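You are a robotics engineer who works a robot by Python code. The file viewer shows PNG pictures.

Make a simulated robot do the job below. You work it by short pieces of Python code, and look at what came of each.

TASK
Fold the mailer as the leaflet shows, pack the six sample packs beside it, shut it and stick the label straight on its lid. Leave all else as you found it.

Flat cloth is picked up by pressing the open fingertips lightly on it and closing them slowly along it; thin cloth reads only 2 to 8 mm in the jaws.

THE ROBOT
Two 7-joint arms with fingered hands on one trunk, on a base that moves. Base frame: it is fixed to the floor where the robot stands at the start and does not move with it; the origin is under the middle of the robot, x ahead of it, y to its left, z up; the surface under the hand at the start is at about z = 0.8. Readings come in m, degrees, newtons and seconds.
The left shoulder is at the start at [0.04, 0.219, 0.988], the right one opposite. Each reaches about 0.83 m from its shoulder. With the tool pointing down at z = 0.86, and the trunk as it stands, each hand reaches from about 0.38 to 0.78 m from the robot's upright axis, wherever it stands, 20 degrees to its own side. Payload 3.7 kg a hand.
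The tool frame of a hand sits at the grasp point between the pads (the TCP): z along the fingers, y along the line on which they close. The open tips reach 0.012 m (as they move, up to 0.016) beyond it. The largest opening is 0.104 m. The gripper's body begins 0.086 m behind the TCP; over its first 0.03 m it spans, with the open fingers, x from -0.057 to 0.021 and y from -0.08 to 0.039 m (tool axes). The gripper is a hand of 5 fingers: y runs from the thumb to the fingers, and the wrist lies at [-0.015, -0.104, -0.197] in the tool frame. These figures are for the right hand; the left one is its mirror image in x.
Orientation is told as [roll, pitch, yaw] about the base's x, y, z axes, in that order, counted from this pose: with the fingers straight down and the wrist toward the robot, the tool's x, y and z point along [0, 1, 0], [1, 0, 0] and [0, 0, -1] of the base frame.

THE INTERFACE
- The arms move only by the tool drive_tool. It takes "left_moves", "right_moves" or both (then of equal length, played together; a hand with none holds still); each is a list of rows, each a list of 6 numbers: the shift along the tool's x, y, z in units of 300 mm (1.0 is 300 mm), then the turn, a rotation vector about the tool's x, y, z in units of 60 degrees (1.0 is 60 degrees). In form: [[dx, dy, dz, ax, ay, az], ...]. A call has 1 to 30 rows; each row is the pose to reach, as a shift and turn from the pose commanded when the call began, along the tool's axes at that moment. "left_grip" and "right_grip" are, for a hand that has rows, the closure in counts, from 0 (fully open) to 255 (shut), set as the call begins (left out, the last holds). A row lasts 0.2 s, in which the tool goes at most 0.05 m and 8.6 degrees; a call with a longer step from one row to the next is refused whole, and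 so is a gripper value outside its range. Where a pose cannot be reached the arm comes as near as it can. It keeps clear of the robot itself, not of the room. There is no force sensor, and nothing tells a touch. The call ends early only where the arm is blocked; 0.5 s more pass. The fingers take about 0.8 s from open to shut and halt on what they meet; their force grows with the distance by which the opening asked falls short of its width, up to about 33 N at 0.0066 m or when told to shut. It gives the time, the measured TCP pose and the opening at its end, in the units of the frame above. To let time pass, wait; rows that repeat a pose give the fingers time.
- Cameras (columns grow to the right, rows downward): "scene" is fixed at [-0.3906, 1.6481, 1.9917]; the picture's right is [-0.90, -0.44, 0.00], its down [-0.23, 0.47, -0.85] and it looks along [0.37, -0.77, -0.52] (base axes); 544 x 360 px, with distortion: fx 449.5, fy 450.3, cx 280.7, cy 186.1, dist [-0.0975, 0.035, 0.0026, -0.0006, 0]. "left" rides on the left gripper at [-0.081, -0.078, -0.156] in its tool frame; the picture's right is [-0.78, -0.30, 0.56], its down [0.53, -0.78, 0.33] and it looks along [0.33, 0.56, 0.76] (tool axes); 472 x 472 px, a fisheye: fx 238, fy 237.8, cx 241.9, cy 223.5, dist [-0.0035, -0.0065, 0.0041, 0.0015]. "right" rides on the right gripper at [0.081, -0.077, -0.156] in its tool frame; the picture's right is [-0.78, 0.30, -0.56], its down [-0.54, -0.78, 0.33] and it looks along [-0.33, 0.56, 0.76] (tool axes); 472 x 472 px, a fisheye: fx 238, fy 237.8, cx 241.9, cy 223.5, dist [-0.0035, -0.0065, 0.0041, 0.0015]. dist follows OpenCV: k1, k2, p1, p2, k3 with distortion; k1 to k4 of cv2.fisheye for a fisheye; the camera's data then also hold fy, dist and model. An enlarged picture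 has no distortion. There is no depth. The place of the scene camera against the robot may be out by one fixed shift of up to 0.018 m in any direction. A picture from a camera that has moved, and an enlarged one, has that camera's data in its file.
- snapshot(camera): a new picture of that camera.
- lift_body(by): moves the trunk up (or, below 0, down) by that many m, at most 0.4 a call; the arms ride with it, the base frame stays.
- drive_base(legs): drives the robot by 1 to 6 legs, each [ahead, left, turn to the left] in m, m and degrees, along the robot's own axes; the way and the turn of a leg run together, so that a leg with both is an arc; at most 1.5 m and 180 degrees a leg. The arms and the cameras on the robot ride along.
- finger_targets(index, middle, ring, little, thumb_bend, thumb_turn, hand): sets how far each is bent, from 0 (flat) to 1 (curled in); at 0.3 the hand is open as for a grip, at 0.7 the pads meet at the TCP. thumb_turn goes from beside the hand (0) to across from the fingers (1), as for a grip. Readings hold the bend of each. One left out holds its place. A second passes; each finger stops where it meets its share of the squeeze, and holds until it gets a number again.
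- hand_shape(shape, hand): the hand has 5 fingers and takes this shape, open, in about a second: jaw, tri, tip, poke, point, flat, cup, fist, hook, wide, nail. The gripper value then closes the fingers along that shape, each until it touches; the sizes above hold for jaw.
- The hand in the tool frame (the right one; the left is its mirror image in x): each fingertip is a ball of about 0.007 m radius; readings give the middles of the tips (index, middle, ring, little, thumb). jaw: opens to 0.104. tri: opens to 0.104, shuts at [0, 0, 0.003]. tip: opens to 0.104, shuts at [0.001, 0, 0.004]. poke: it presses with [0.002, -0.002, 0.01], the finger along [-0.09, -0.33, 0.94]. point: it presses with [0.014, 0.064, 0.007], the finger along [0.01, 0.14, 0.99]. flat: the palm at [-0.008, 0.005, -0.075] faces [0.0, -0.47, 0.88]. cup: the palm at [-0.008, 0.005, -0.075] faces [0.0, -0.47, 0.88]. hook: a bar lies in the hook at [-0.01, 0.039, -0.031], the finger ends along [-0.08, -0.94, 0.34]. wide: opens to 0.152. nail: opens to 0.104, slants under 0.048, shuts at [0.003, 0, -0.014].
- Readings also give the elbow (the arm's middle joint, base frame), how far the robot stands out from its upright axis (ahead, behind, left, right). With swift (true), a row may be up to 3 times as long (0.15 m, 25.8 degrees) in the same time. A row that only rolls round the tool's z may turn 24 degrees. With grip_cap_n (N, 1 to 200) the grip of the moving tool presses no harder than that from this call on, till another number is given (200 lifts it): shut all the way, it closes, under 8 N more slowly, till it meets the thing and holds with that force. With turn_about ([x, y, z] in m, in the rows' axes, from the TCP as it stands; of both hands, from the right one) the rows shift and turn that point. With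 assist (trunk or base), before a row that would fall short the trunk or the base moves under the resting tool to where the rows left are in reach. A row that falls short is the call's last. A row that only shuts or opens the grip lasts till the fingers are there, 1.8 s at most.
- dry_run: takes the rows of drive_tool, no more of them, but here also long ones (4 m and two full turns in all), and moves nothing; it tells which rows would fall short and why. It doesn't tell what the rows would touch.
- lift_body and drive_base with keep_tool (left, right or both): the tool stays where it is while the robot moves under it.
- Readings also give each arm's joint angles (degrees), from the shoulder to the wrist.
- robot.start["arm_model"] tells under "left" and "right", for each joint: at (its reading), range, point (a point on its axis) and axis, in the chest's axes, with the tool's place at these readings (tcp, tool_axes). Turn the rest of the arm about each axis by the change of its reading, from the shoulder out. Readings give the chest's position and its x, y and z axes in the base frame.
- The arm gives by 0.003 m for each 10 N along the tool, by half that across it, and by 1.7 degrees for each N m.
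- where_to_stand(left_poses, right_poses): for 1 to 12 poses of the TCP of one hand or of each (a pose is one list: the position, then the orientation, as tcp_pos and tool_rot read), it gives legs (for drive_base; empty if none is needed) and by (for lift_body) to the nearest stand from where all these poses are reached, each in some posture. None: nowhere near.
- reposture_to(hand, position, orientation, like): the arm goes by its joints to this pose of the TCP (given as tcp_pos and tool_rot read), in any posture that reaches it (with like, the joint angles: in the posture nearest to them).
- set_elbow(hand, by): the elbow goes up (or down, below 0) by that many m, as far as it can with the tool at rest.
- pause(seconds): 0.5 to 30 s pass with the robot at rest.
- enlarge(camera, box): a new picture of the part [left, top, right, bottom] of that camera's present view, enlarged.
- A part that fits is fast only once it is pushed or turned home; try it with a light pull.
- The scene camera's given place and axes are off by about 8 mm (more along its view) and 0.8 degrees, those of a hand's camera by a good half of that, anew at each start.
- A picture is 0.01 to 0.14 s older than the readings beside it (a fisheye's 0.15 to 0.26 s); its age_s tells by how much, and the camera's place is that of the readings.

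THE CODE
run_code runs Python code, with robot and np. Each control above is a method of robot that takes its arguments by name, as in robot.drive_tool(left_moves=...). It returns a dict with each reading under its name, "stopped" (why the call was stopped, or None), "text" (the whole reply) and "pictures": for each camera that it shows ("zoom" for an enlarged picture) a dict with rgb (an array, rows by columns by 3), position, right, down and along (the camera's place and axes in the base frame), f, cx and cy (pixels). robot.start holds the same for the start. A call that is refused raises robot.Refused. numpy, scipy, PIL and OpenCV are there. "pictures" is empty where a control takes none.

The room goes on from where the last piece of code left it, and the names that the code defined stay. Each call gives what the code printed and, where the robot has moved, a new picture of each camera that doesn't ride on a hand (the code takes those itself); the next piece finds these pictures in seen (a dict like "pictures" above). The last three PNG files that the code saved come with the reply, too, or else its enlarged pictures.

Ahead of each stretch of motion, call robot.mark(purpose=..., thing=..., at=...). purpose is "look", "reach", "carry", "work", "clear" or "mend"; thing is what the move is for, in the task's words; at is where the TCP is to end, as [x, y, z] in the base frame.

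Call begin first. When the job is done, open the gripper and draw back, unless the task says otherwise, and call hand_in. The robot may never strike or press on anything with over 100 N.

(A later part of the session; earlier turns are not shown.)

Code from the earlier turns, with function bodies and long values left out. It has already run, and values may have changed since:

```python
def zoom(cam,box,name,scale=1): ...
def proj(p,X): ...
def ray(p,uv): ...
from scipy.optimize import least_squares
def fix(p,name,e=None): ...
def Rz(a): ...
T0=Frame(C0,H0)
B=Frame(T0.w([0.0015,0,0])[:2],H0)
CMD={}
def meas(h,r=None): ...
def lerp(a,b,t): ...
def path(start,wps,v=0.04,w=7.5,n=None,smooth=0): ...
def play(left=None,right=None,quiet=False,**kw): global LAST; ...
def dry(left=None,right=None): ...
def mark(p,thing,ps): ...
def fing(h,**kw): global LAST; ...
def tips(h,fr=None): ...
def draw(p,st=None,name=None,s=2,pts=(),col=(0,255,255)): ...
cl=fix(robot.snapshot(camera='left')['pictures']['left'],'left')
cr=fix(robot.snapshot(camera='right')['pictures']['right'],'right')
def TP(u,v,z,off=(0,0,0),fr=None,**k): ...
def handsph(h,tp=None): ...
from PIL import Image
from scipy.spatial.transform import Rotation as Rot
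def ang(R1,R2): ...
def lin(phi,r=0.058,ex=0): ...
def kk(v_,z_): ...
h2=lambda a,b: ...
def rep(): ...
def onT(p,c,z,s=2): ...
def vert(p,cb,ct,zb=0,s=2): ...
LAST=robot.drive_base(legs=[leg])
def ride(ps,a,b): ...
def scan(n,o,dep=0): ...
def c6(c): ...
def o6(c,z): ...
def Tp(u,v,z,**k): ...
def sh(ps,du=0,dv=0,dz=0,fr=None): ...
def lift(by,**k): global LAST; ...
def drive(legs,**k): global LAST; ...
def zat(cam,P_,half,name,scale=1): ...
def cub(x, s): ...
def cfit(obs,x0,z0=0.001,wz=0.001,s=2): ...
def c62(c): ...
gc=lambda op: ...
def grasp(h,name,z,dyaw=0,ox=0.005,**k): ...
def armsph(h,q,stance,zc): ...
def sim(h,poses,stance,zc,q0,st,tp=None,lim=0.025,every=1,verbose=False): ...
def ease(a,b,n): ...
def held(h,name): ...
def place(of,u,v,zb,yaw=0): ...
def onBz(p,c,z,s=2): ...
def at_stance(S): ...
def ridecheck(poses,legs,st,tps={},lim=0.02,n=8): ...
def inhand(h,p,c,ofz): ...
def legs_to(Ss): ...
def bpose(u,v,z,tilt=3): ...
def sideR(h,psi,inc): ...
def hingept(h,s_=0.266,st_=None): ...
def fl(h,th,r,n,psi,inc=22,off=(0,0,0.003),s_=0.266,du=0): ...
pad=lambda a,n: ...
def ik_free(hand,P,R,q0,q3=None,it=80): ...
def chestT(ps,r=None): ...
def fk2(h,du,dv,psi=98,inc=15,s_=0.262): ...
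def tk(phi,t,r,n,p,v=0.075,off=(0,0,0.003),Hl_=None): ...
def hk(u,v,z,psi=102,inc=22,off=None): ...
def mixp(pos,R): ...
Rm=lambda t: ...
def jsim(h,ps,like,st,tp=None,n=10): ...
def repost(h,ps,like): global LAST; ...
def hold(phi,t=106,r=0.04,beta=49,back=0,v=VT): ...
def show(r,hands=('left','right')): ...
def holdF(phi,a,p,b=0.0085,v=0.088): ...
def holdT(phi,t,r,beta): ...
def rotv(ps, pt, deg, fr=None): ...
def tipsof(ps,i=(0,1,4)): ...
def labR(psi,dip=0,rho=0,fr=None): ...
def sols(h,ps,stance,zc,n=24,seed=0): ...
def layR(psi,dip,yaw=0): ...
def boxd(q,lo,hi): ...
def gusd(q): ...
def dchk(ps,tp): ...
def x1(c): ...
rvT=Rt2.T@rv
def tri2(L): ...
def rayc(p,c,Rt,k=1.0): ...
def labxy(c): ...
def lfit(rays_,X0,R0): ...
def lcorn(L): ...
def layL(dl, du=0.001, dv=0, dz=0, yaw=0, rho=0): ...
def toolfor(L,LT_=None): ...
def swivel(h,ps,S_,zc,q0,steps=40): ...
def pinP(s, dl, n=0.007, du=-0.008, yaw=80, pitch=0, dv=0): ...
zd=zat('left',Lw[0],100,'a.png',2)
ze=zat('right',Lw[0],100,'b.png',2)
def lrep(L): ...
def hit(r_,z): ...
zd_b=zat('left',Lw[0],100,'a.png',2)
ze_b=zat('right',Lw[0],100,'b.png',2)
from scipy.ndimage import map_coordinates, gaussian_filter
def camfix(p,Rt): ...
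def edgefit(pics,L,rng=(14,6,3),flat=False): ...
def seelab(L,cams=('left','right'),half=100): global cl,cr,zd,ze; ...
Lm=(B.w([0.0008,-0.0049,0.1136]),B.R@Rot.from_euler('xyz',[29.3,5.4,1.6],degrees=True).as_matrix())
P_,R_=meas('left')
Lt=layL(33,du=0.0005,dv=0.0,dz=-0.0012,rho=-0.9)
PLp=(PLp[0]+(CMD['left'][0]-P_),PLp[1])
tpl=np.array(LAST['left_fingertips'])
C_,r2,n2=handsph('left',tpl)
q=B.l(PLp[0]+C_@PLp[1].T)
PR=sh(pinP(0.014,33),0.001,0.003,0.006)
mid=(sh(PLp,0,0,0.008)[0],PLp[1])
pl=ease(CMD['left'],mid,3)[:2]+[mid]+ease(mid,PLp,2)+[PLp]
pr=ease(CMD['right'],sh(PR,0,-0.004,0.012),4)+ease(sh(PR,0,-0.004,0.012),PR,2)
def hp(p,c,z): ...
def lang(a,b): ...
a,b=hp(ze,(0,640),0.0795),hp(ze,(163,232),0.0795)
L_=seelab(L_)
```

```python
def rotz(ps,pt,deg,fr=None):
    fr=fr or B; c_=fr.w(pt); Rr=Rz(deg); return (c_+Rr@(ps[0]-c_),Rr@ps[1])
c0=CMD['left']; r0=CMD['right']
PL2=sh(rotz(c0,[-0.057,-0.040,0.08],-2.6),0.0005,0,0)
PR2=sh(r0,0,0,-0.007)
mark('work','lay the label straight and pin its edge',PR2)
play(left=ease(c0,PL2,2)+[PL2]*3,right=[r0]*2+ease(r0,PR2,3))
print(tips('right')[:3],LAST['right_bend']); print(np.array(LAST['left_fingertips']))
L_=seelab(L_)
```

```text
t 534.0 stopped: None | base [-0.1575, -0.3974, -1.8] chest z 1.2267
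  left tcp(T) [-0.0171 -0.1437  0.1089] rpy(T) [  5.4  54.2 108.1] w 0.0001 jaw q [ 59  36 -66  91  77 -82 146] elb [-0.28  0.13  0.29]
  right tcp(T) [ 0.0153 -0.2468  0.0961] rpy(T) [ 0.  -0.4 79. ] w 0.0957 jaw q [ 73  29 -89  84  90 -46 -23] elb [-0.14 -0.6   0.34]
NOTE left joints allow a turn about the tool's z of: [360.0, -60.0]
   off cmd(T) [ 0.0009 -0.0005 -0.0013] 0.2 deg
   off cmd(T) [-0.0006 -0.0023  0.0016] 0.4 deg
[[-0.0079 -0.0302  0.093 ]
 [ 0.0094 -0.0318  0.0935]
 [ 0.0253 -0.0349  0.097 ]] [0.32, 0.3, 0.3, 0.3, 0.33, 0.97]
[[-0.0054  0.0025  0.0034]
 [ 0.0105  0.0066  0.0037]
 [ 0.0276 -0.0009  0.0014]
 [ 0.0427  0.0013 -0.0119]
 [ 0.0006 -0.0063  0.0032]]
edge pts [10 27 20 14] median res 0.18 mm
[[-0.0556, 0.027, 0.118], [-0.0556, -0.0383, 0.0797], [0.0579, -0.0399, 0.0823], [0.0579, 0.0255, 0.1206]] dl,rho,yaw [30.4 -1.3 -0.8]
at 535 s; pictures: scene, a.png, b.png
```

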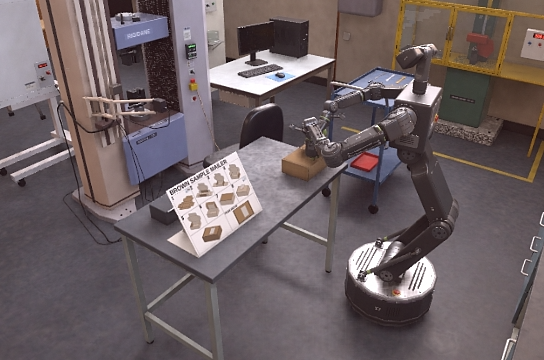

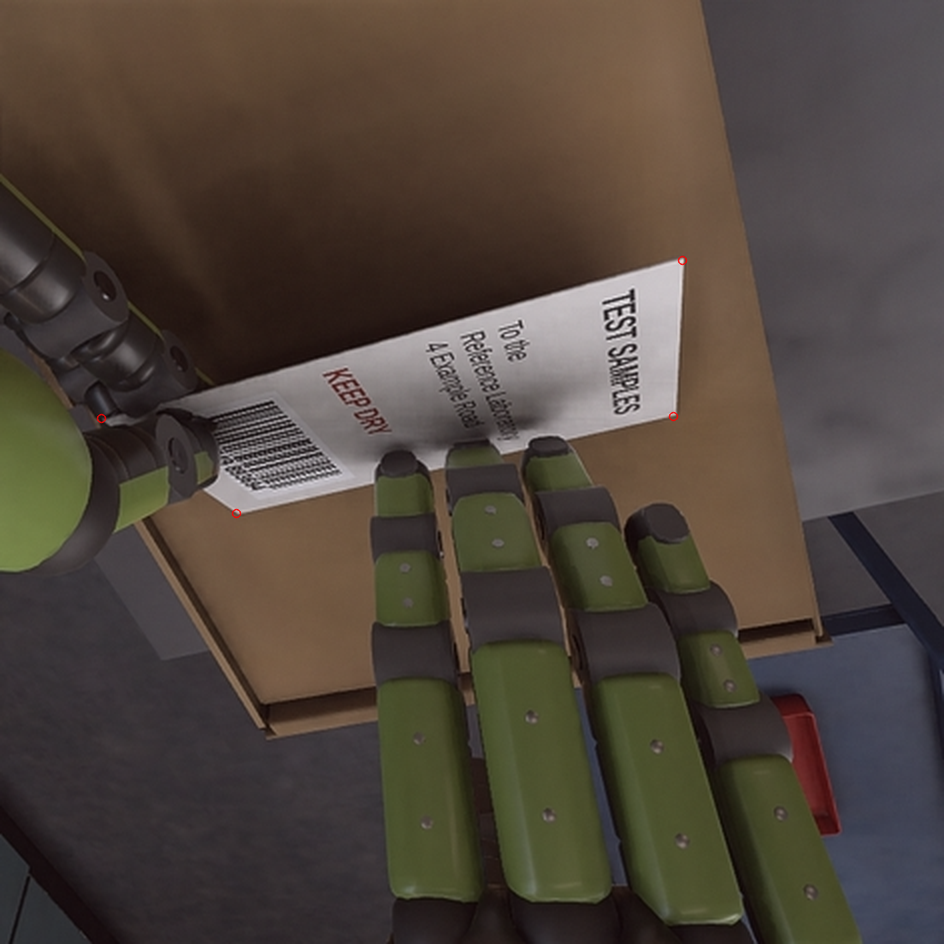

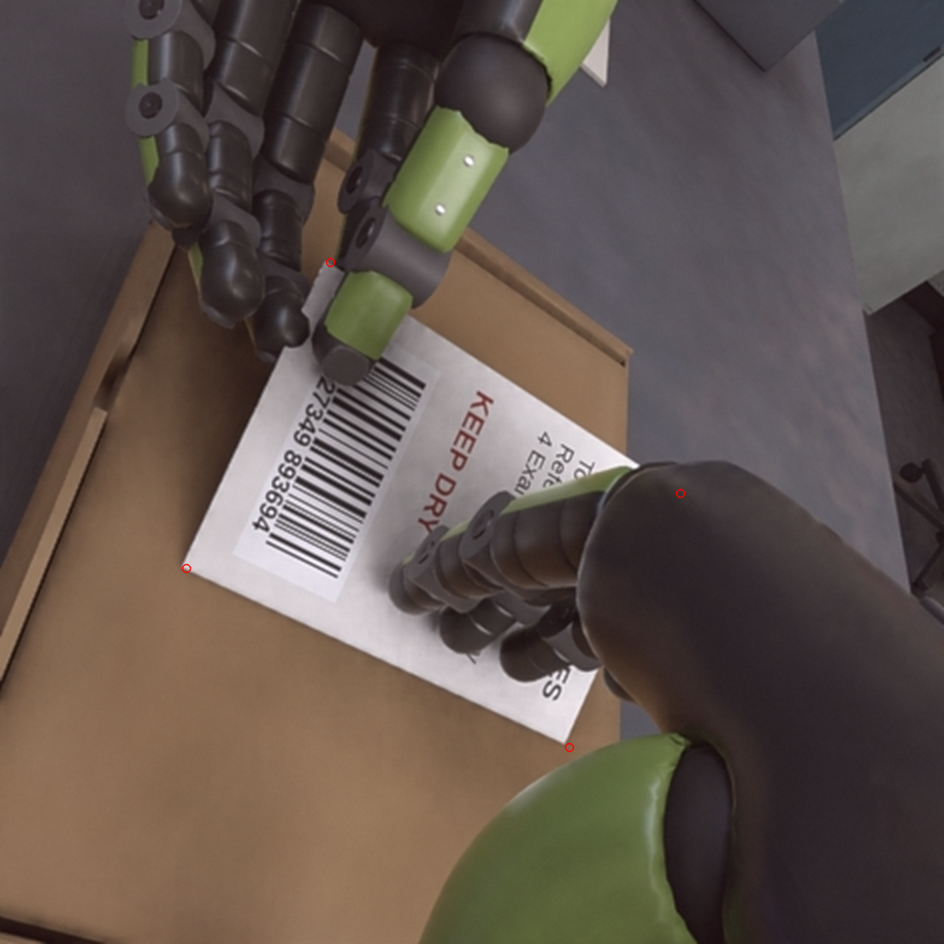

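```python
c0=CMD['left']
dirw=L_[1]@np.array([-0.62,0.78,0.0])
E1=(c0[0]+0.03*dirw,c0[1]); E2=sh(E1,-0.02,0.05,0.045)
mark('clear','let go of the label',E2)
fing('left',thumb_bend=0.56)
Lchk=seelab(L_)
ok_=abs(Rot.from_matrix(B.R.T@Lchk[1]).as_euler('xyz',degrees=True)[2])<2.5
print(ok_)
if ok_:
    play(left=[lerp(c0,E1,0.25),lerp(c0,E1,0.65),E1]+path(E1,[E2],v=0.028))
    print(tips('right')[:3],LAST['right_bend'])
    L_=seelab((B.w([0.001,-0.001,0.081]),B.R))
```

```text
left bend [0.7, 0.7, 0.72, 0.72, 0.59, 1.0] 
 [[-0.0055  0.0042  0.0039]
 [ 0.0105  0.0066  0.0037]
 [ 0.0276 -0.0009  0.0014]
 [ 0.0427  0.0013 -0.0119]
 [ 0.0021 -0.0226  0.0023]] None
edge pts [16 27 21 12] median res 0.19 mm
[[-0.0557, 0.0258, 0.1201], [-0.0555, -0.0378, 0.079], [0.0579, -0.0394, 0.0821], [0.0577, 0.0241, 0.1232]] dl,rho,yaw [32.9 -1.6 -0.8]
True
t 539.9 stopped: None | base [-0.1575, -0.3974, -1.8] chest z 1.2267
  left tcp(T) [-0.0556 -0.0699  0.1652] rpy(T) [  5.5  54.2 108.1] w 0.016 fingers q [ 60  50 -60 102  85 -88 144] elb [-0.32  0.19  0.33]
NOTE left joints allow a turn about the tool's z of: [100.0, -80.0]
   off cmd(T) [ 0.      0.0024 -0.0014] 0.2 deg
[[-0.0083 -0.0302  0.0937]
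 [ 0.0094 -0.0326  0.0906]
 [ 0.025  -0.0345  0.0955]] [0.31, 0.3, 0.3, 0.3, 0.33, 0.97]
edge pts [18 28 16 30] median res 0.09 mm
[[-0.0558, 0.0361, 0.0785], [-0.0547, -0.0396, 0.0789], [0.0587, -0.0379, 0.0819], [0.0576, 0.0378, 0.0814]] dl,rho,yaw [-0.3 -1.5  0.8]
at 540 s; pictures: scene, a.png, b.png
```

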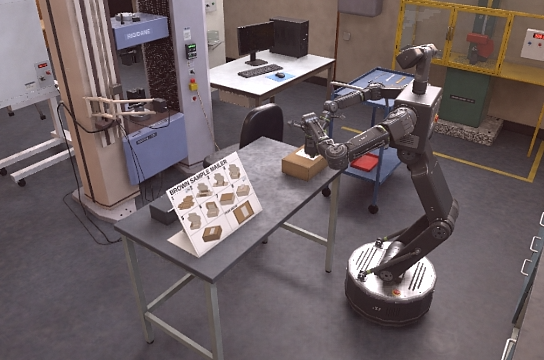

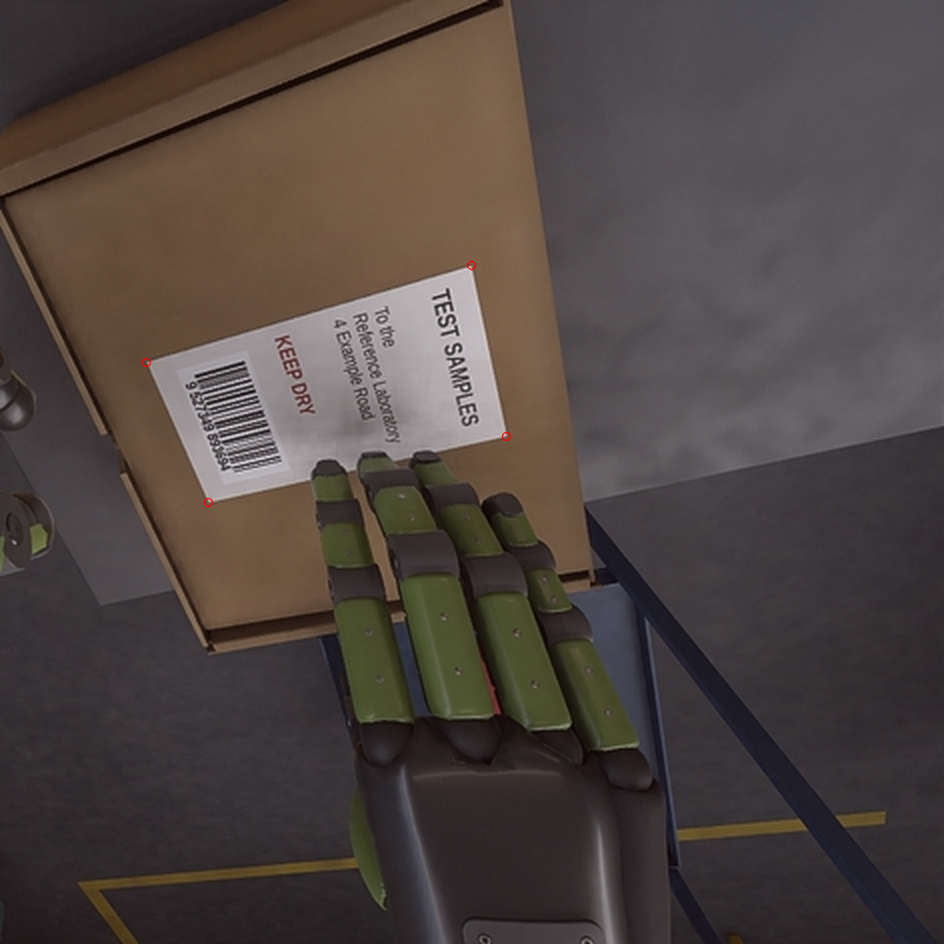

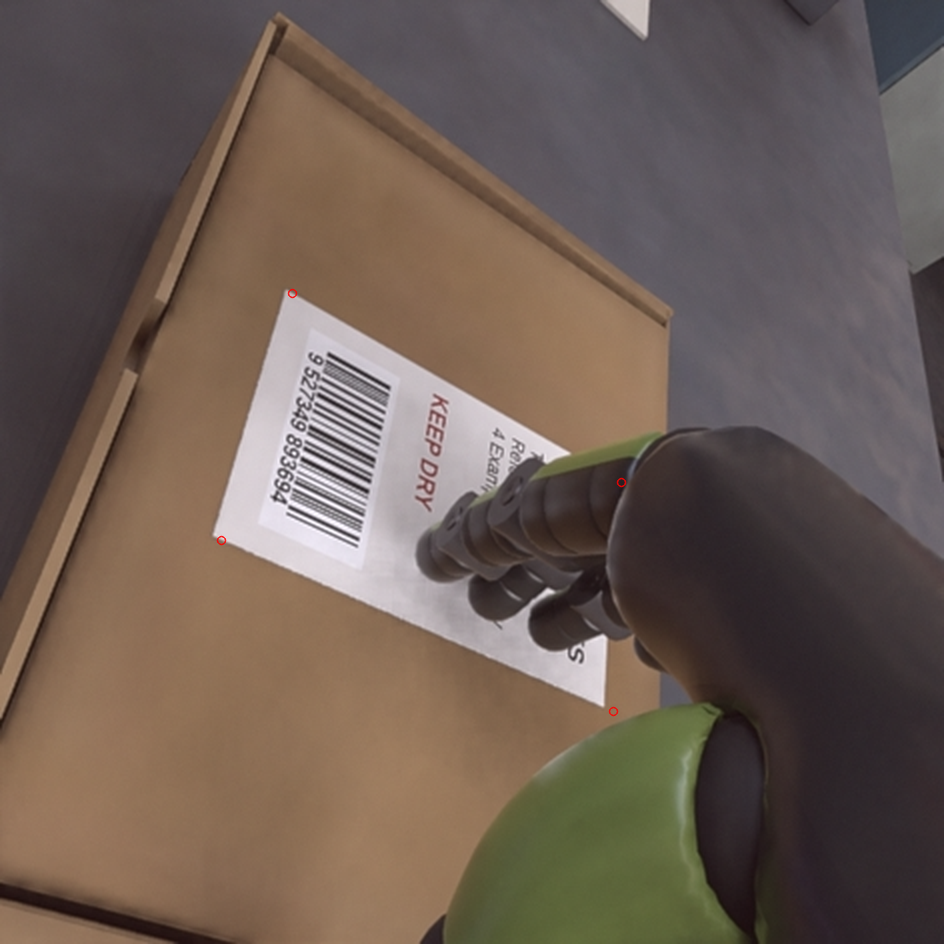

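```python
MIR=np.array([-0.011,0.059,0.004])
def dab(u,v,z): return TP(u,v,z,off=MIR,yaw=80,pitch=-5)
a0=dab(0.002,-0.008,0.094); a1=dab(0.002,0.0,0.087); a2=dab(0.002,0.0,0.078)
mark('work','press the label onto the lid',a2)
play(right=[lerp(CMD['right'],a0,0.45),a0,a1,lerp(a1,a2,0.6),a2,a2,a2,a2])
print(tips('right'),LAST['right_bend'])
L_=seelab(L_)
```

```text
t 542.0 stopped: None | base [-0.1575, -0.3974, -1.8] chest z 1.2293
  right tcp(T) [ 0.0098 -0.2146  0.0935] rpy(T) [-0.4  4.  79. ] w 0.1007 jaw q [ 75  22 -92  80  87 -48 -17] elb [-0.13 -0.56  0.35]
   off cmd(T) [ 0.0012 -0.0006  0.0064] 1.1 deg
[[-0.0139  0.0014  0.0881]
 [ 0.0026 -0.0016  0.0857]
 [ 0.0194 -0.0028  0.0901]
 [ 0.0341 -0.0066  0.1086]
 [-0.0278 -0.1148  0.0955]] [0.31, 0.31, 0.3, 0.3, 0.3, 0.97]
edge pts [32 18 20 25] median res 0.20 mm
[[-0.0575, 0.0365, 0.0788], [-0.0565, -0.0392, 0.0797], [0.0569, -0.0377, 0.0828], [0.056, 0.038, 0.082]] dl,rho,yaw [-0.6 -1.6  0.7]
at 542 s; pictures: scene, a.png, b.png
```

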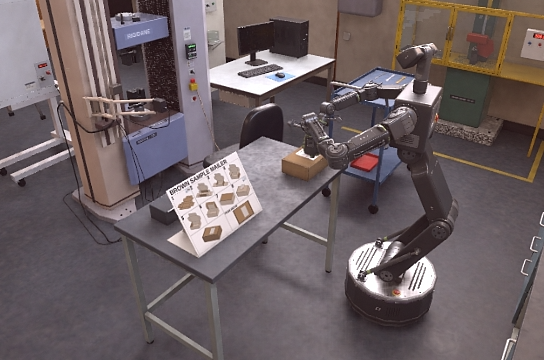

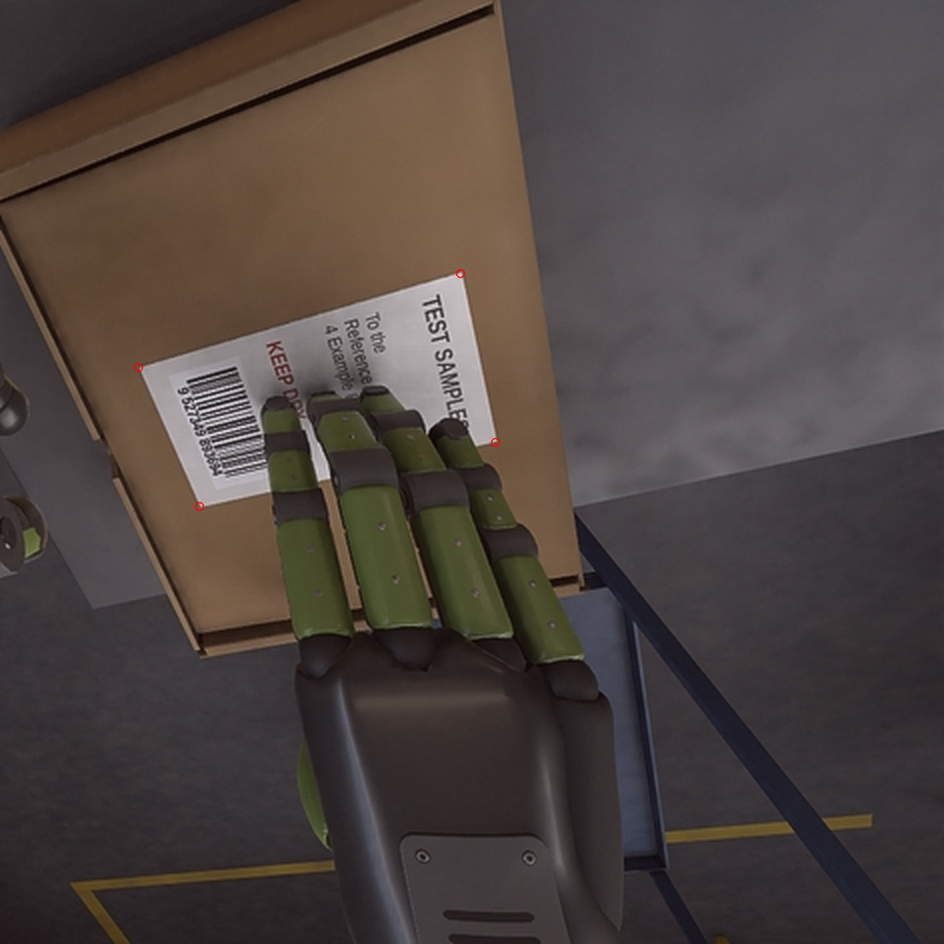

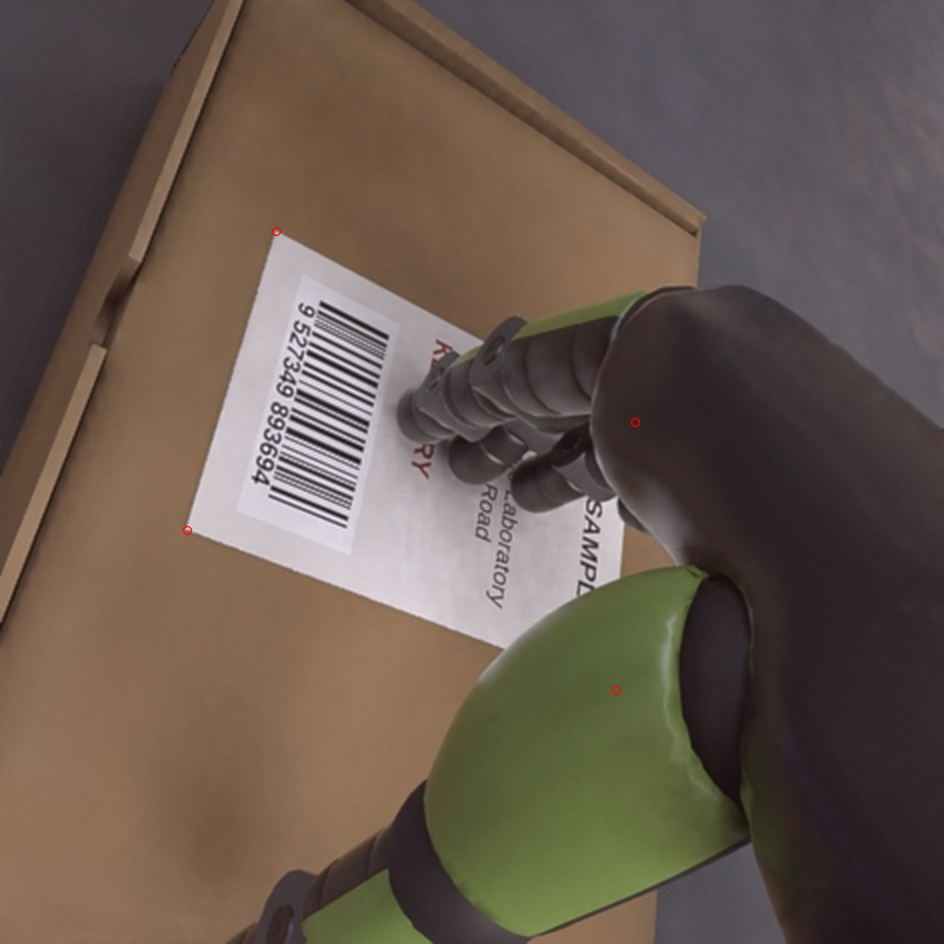

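```python
def press_at(u_from,u,zs):
    return [dab(u_from+(u-u_from)*0.12,0,0.091),dab(u_from+(u-u_from)*0.6,0,0.096),dab(u,0,zs+0.005),dab(u,0,zs-0.003),dab(u,0,zs-0.007),dab(u,0,zs-0.007),dab(u,0,zs-0.007),dab(u,0,zs-0.007)]
seq=[dab(0.002,0,0.086)]+press_at(0.002,0.037,0.0868)+[dab(0.037,0,0.087)]+press_at(0.037,-0.034,0.0848)
mark('work','press the label onto the lid',seq[-1])
play(right=seq)
print(tips('right'),LAST['right_bend'])
L_=seelab(L_)
```

```text
t 546.0 stopped: None | base [-0.1575, -0.3974, -1.8] chest z 1.2268
  right tcp(T) [-0.0268 -0.2143  0.093 ] rpy(T) [-0.4  4.1 79. ] w 0.1012 jaw q [ 76  25 -93  89  80 -48  -8] elb [-0.13 -0.58  0.35]
   off cmd(T) [ 0.0005 -0.0009  0.0061] 1.0 deg
[[-0.0505  0.0011  0.0875]
 [-0.034  -0.0018  0.0851]
 [-0.0173 -0.0031  0.0895]
 [-0.0025 -0.0068  0.108 ]
 [-0.0644 -0.115   0.0951]] [0.31, 0.31, 0.3, 0.3, 0.3, 0.97]
edge pts [17 15 16 18] median res 0.15 mm
[[-0.0579, 0.0372, 0.0785], [-0.0564, -0.0385, 0.0781], [0.0569, -0.0364, 0.0847], [0.0554, 0.0393, 0.0851]] dl,rho,yaw [ 0.3 -3.3  1.1]
at 546 s; pictures: scene, a.png, b.png
```

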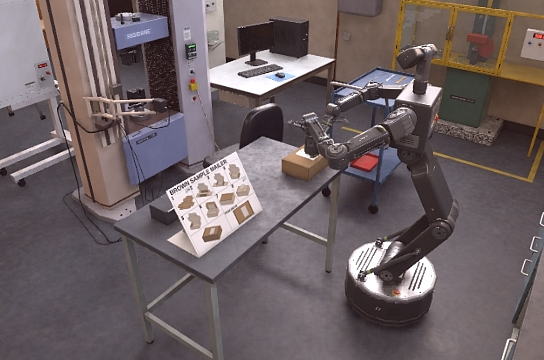

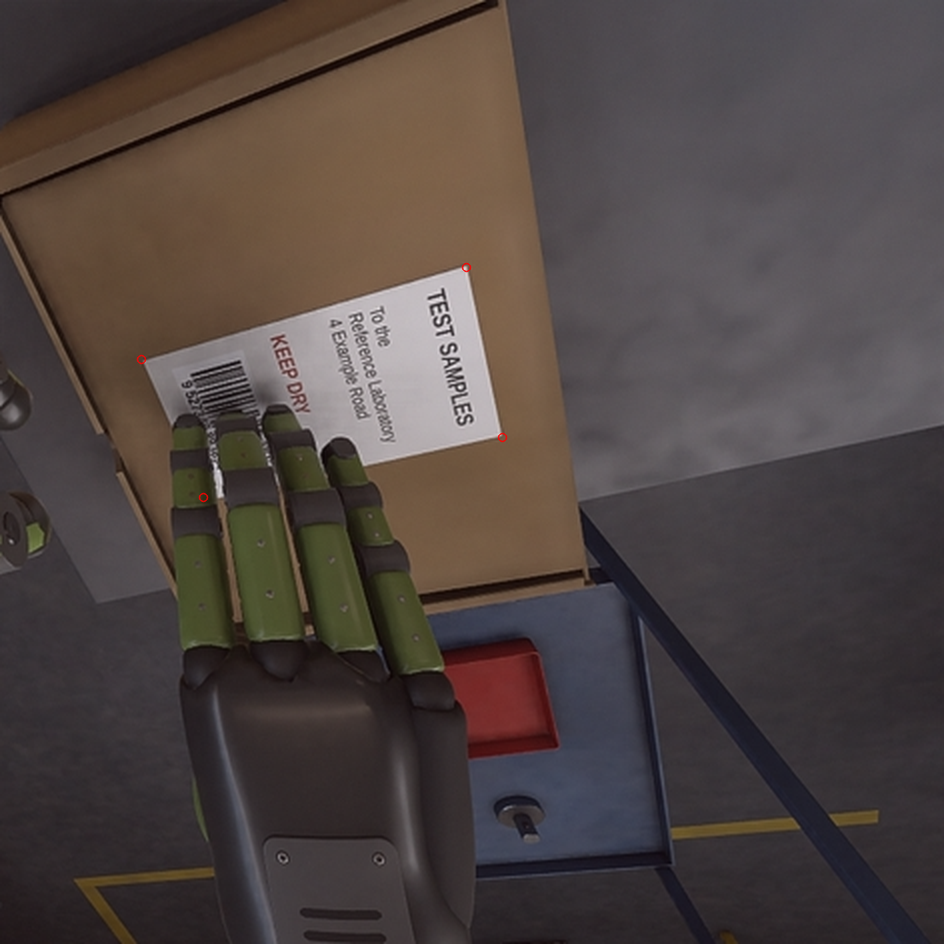

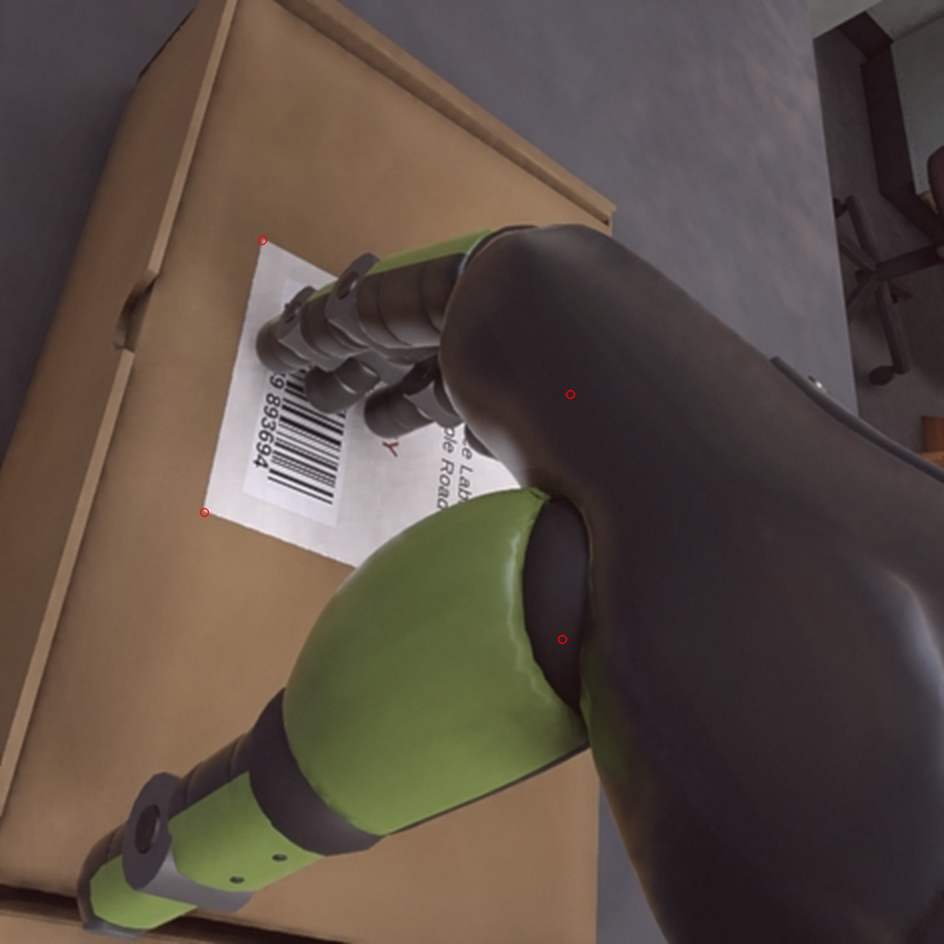

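```python
r0=CMD['right']; c0=CMD['left']
RF=Tp(-0.08,-0.32,0.19,yaw=62); LFn=sh(c0,-0.055,0.06,0.06,T0)
pr=[sh(r0,0,0,0.012)]+path(sh(r0,0,0,0.012),[sh(r0,0,-0.005,0.06),RF],v=0.035,smooth=2); pl=ease(c0,LFn,len(pr))
dry(left=pl,right=pr)
mark('clear','hands clear of the finished mailer',RF)
play(left=pl,right=pr,left_grip=0,right_grip=0)
L_=seelab((B.w([0.0,0.0,0.0805]),B.R),half=110)
cs=fix(zoom('scene',[265,125,350,195],'c.png',2),'scene')
```

```text
every row is in reach
left fingertips at the last pose, as now bent (base frame): [[0.277, -0.191, 1.022], [0.262, -0.191, 1.021], [0.244, -0.194, 1.029], [0.229, -0.183, 1.035], [0.272, -0.209, 1.048]]
right fingertips at the last pose, as now bent (base frame): [[0.283, -0.451, 0.99], [0.297, -0.461, 0.988], [0.31, -0.47, 0.993], [0.321, -0.482, 1.012], [0.217, -0.548, 0.99]]
t 547.8 stopped: None | base [-0.1575, -0.3974, -1.8] chest z 1.2341
  left tcp(T) [-0.1103 -0.0135  0.2241] rpy(T) [  5.5  54.3 108.2] w 0.0967 jaw q [ 61  64 -55 111  95 -91 141] elb [-0.39  0.23  0.37]
  right tcp(T) [-0.0806 -0.3228  0.1899] rpy(T) [ 0.1 -0.1 62. ] w 0.1012 jaw q [ 82  52 -90 123  70 -52  22] elb [-0.19 -0.71  0.4 ]
NOTE left joints allow a turn about the tool's z of: [90.0, -50.0]
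   off cmd(T) [ 0.0003 -0.0012 -0.0025] 0.2 deg
   off cmd(T) [-0.0006 -0.0028 -0.0001] 0.1 deg
edge pts [32 25 23 32] median res 0.29 mm
[[-0.0585, 0.0367, 0.0808], [-0.0574, -0.039, 0.0811], [0.0561, -0.0372, 0.0835], [0.0549, 0.0384, 0.0832]] dl,rho,yaw [-0.2 -1.2  0.9]
5.11 times; it has an f, cx and cy of its own (358, 544, 3)
at 550 s; pictures: scene, a.png, b.png, c.png
```

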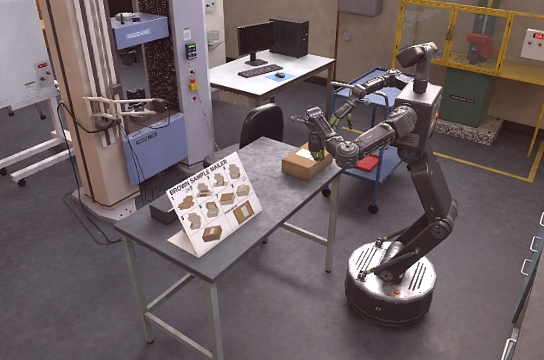

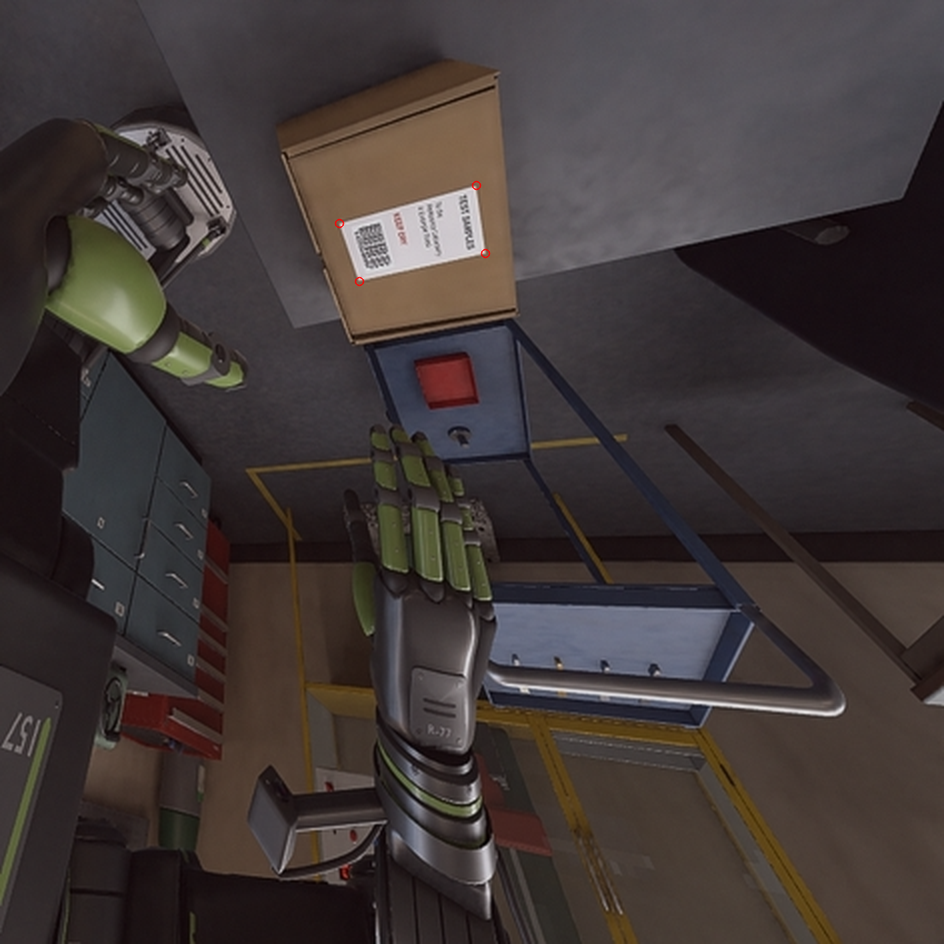

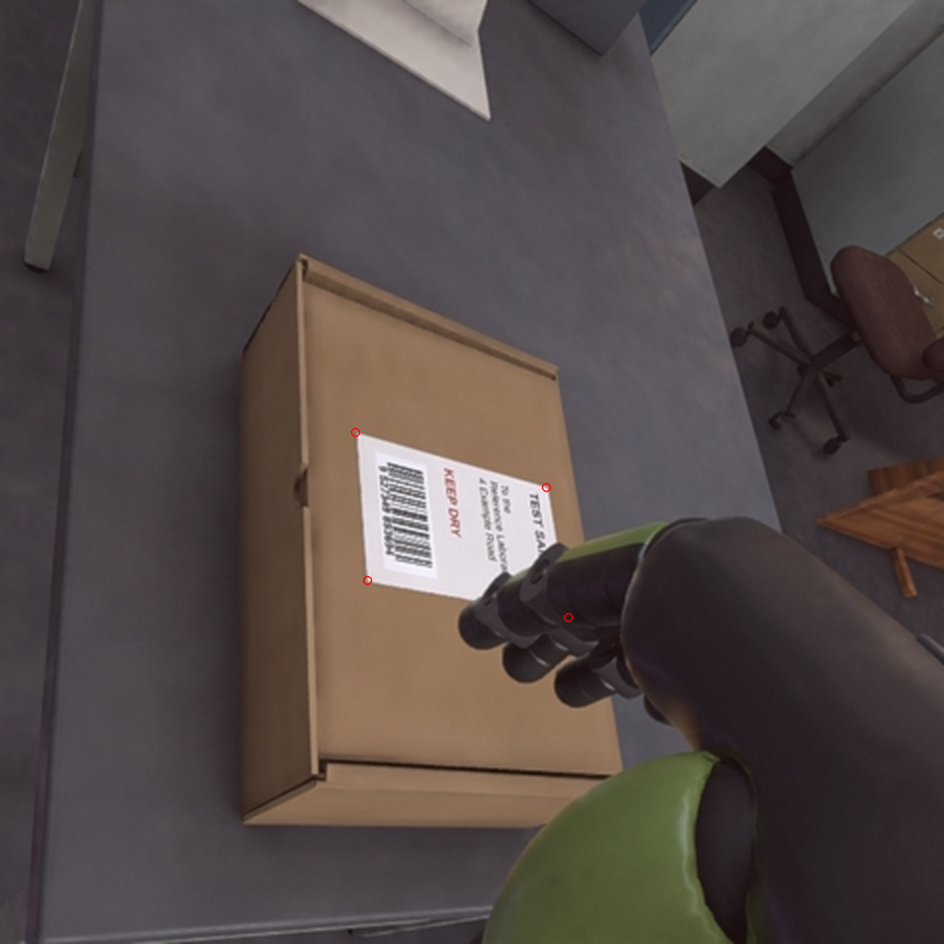

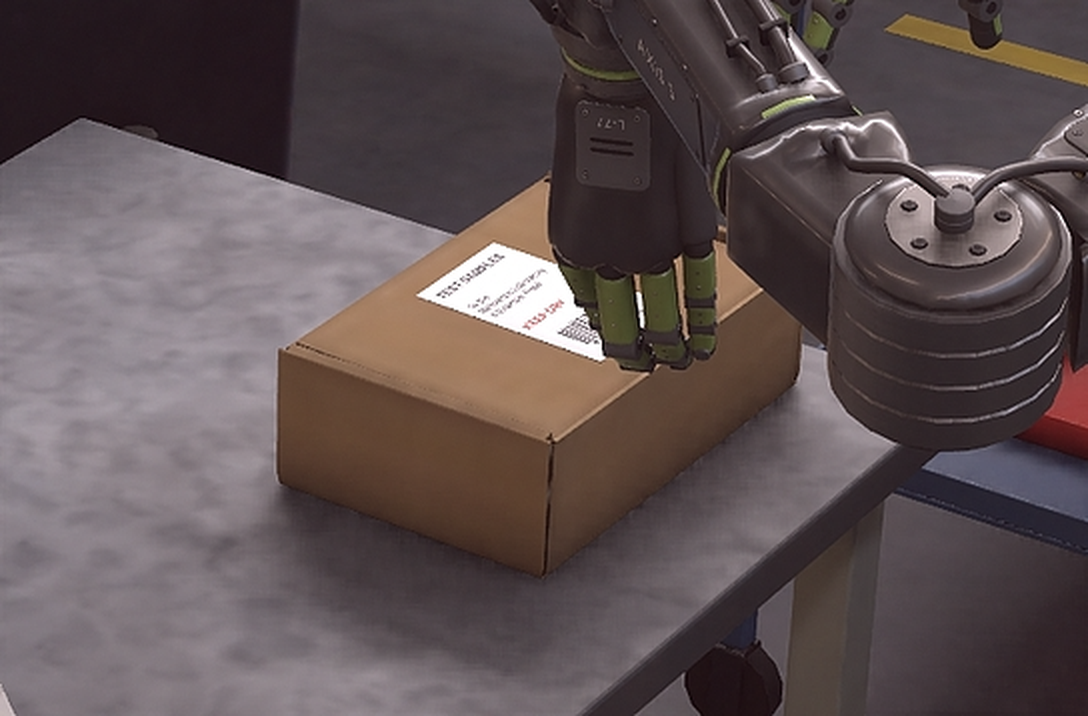

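```python
s0=np.asarray(robot.start['pictures']['scene']['rgb']).astype(np.uint8); s1_=np.asarray(robot.snapshot(camera='scene')['pictures']['scene']['rgb']).astype(np.uint8)
crop=lambda im:np.array(Image.fromarray(im[60:340,100:450]).resize((875,700),Image.LANCZOS))
Image.fromarray(np.hstack([crop(s0),crop(s1_)])).save('a.png')
df=np.abs(gaussian_filter(s0.astype(float).mean(2),1)/s0.mean()-gaussian_filter(s1_.astype(float).mean(2),1)/s1_.mean())
Image.fromarray(np.clip(df*400,0,255).astype(np.uint8)).resize((1088,720)).save('b.png')
for h_ in ('left','right'):
    C_,r2,n2=handsph(h_); P_,R_=meas(h_); print(h_,'hand to box %.3f'%(boxd(B.l(P_+C_@R_.T),(-0.085,-0.131,0),(0.085,0.131,0.081))-r2).min())
```

```text
left hand to box 0.114
right hand to box 0.098
at 552 s; pictures: a.png, b.png
```

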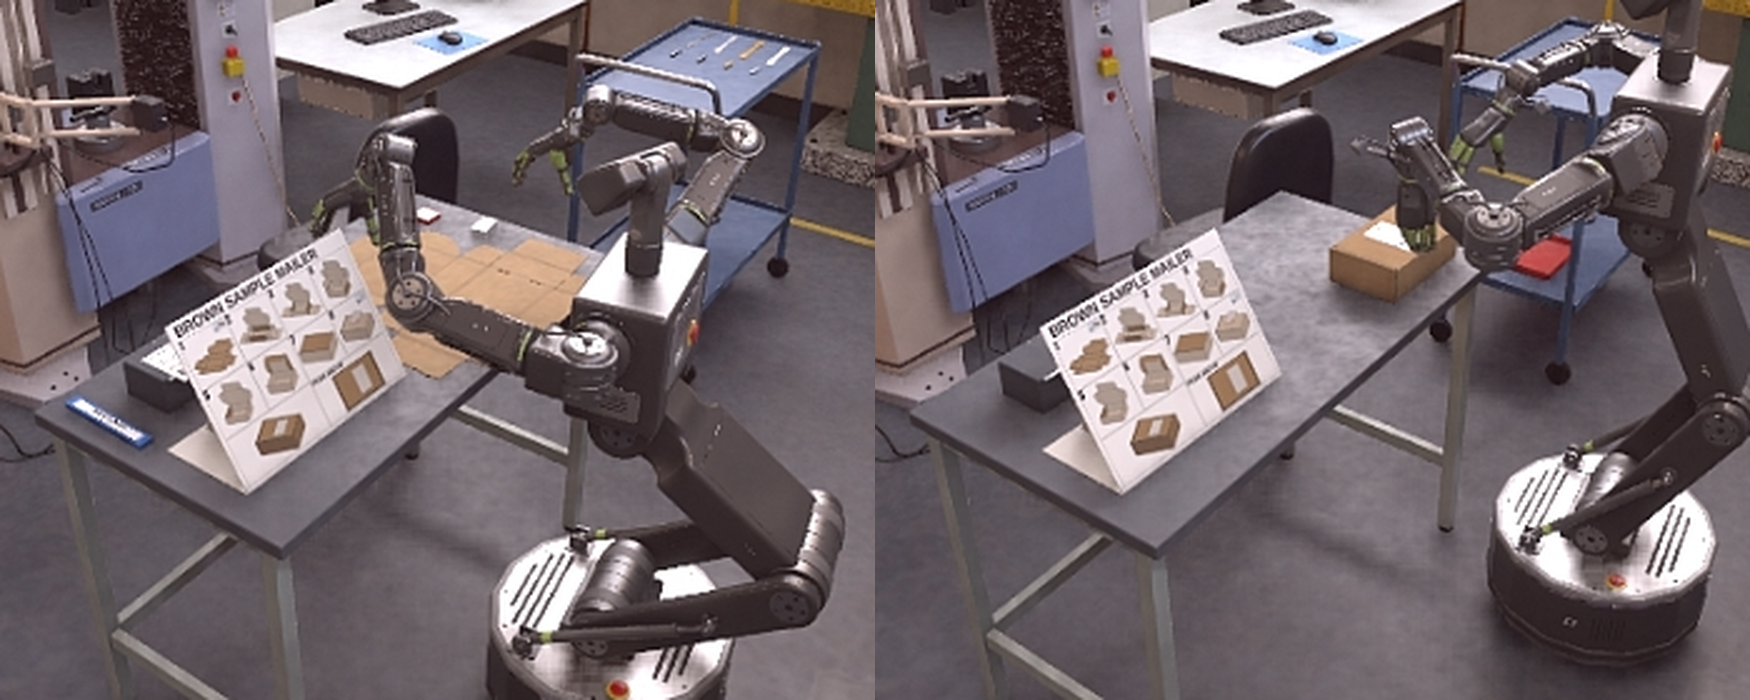

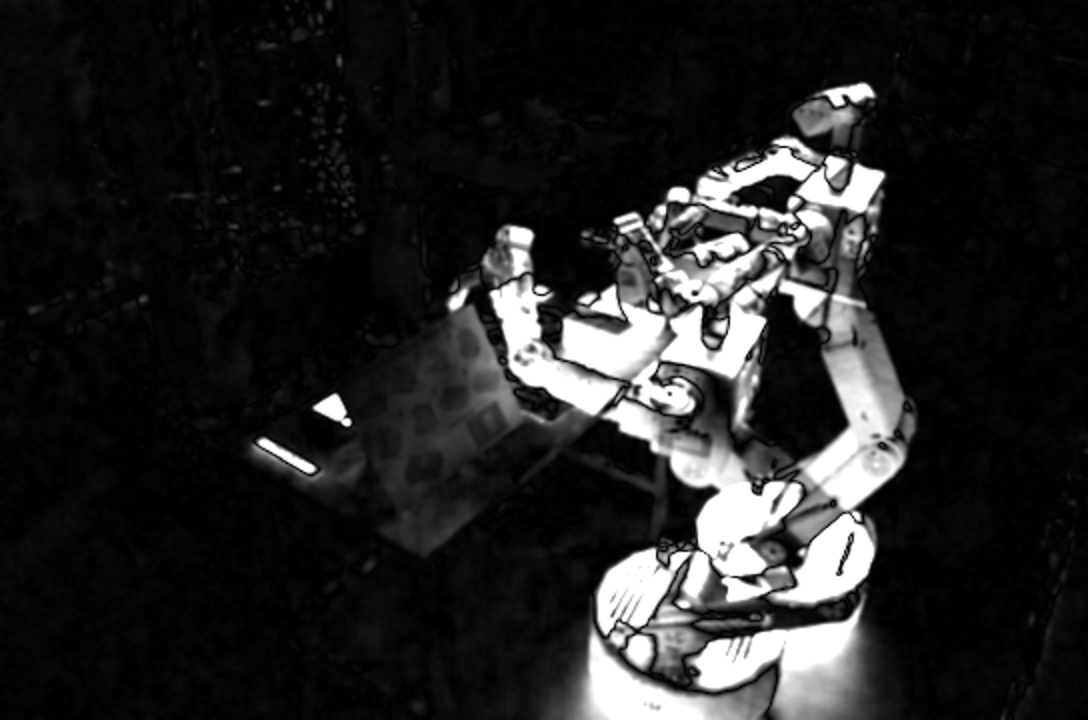

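Request:
hand_in()

```text
Handed in.
```

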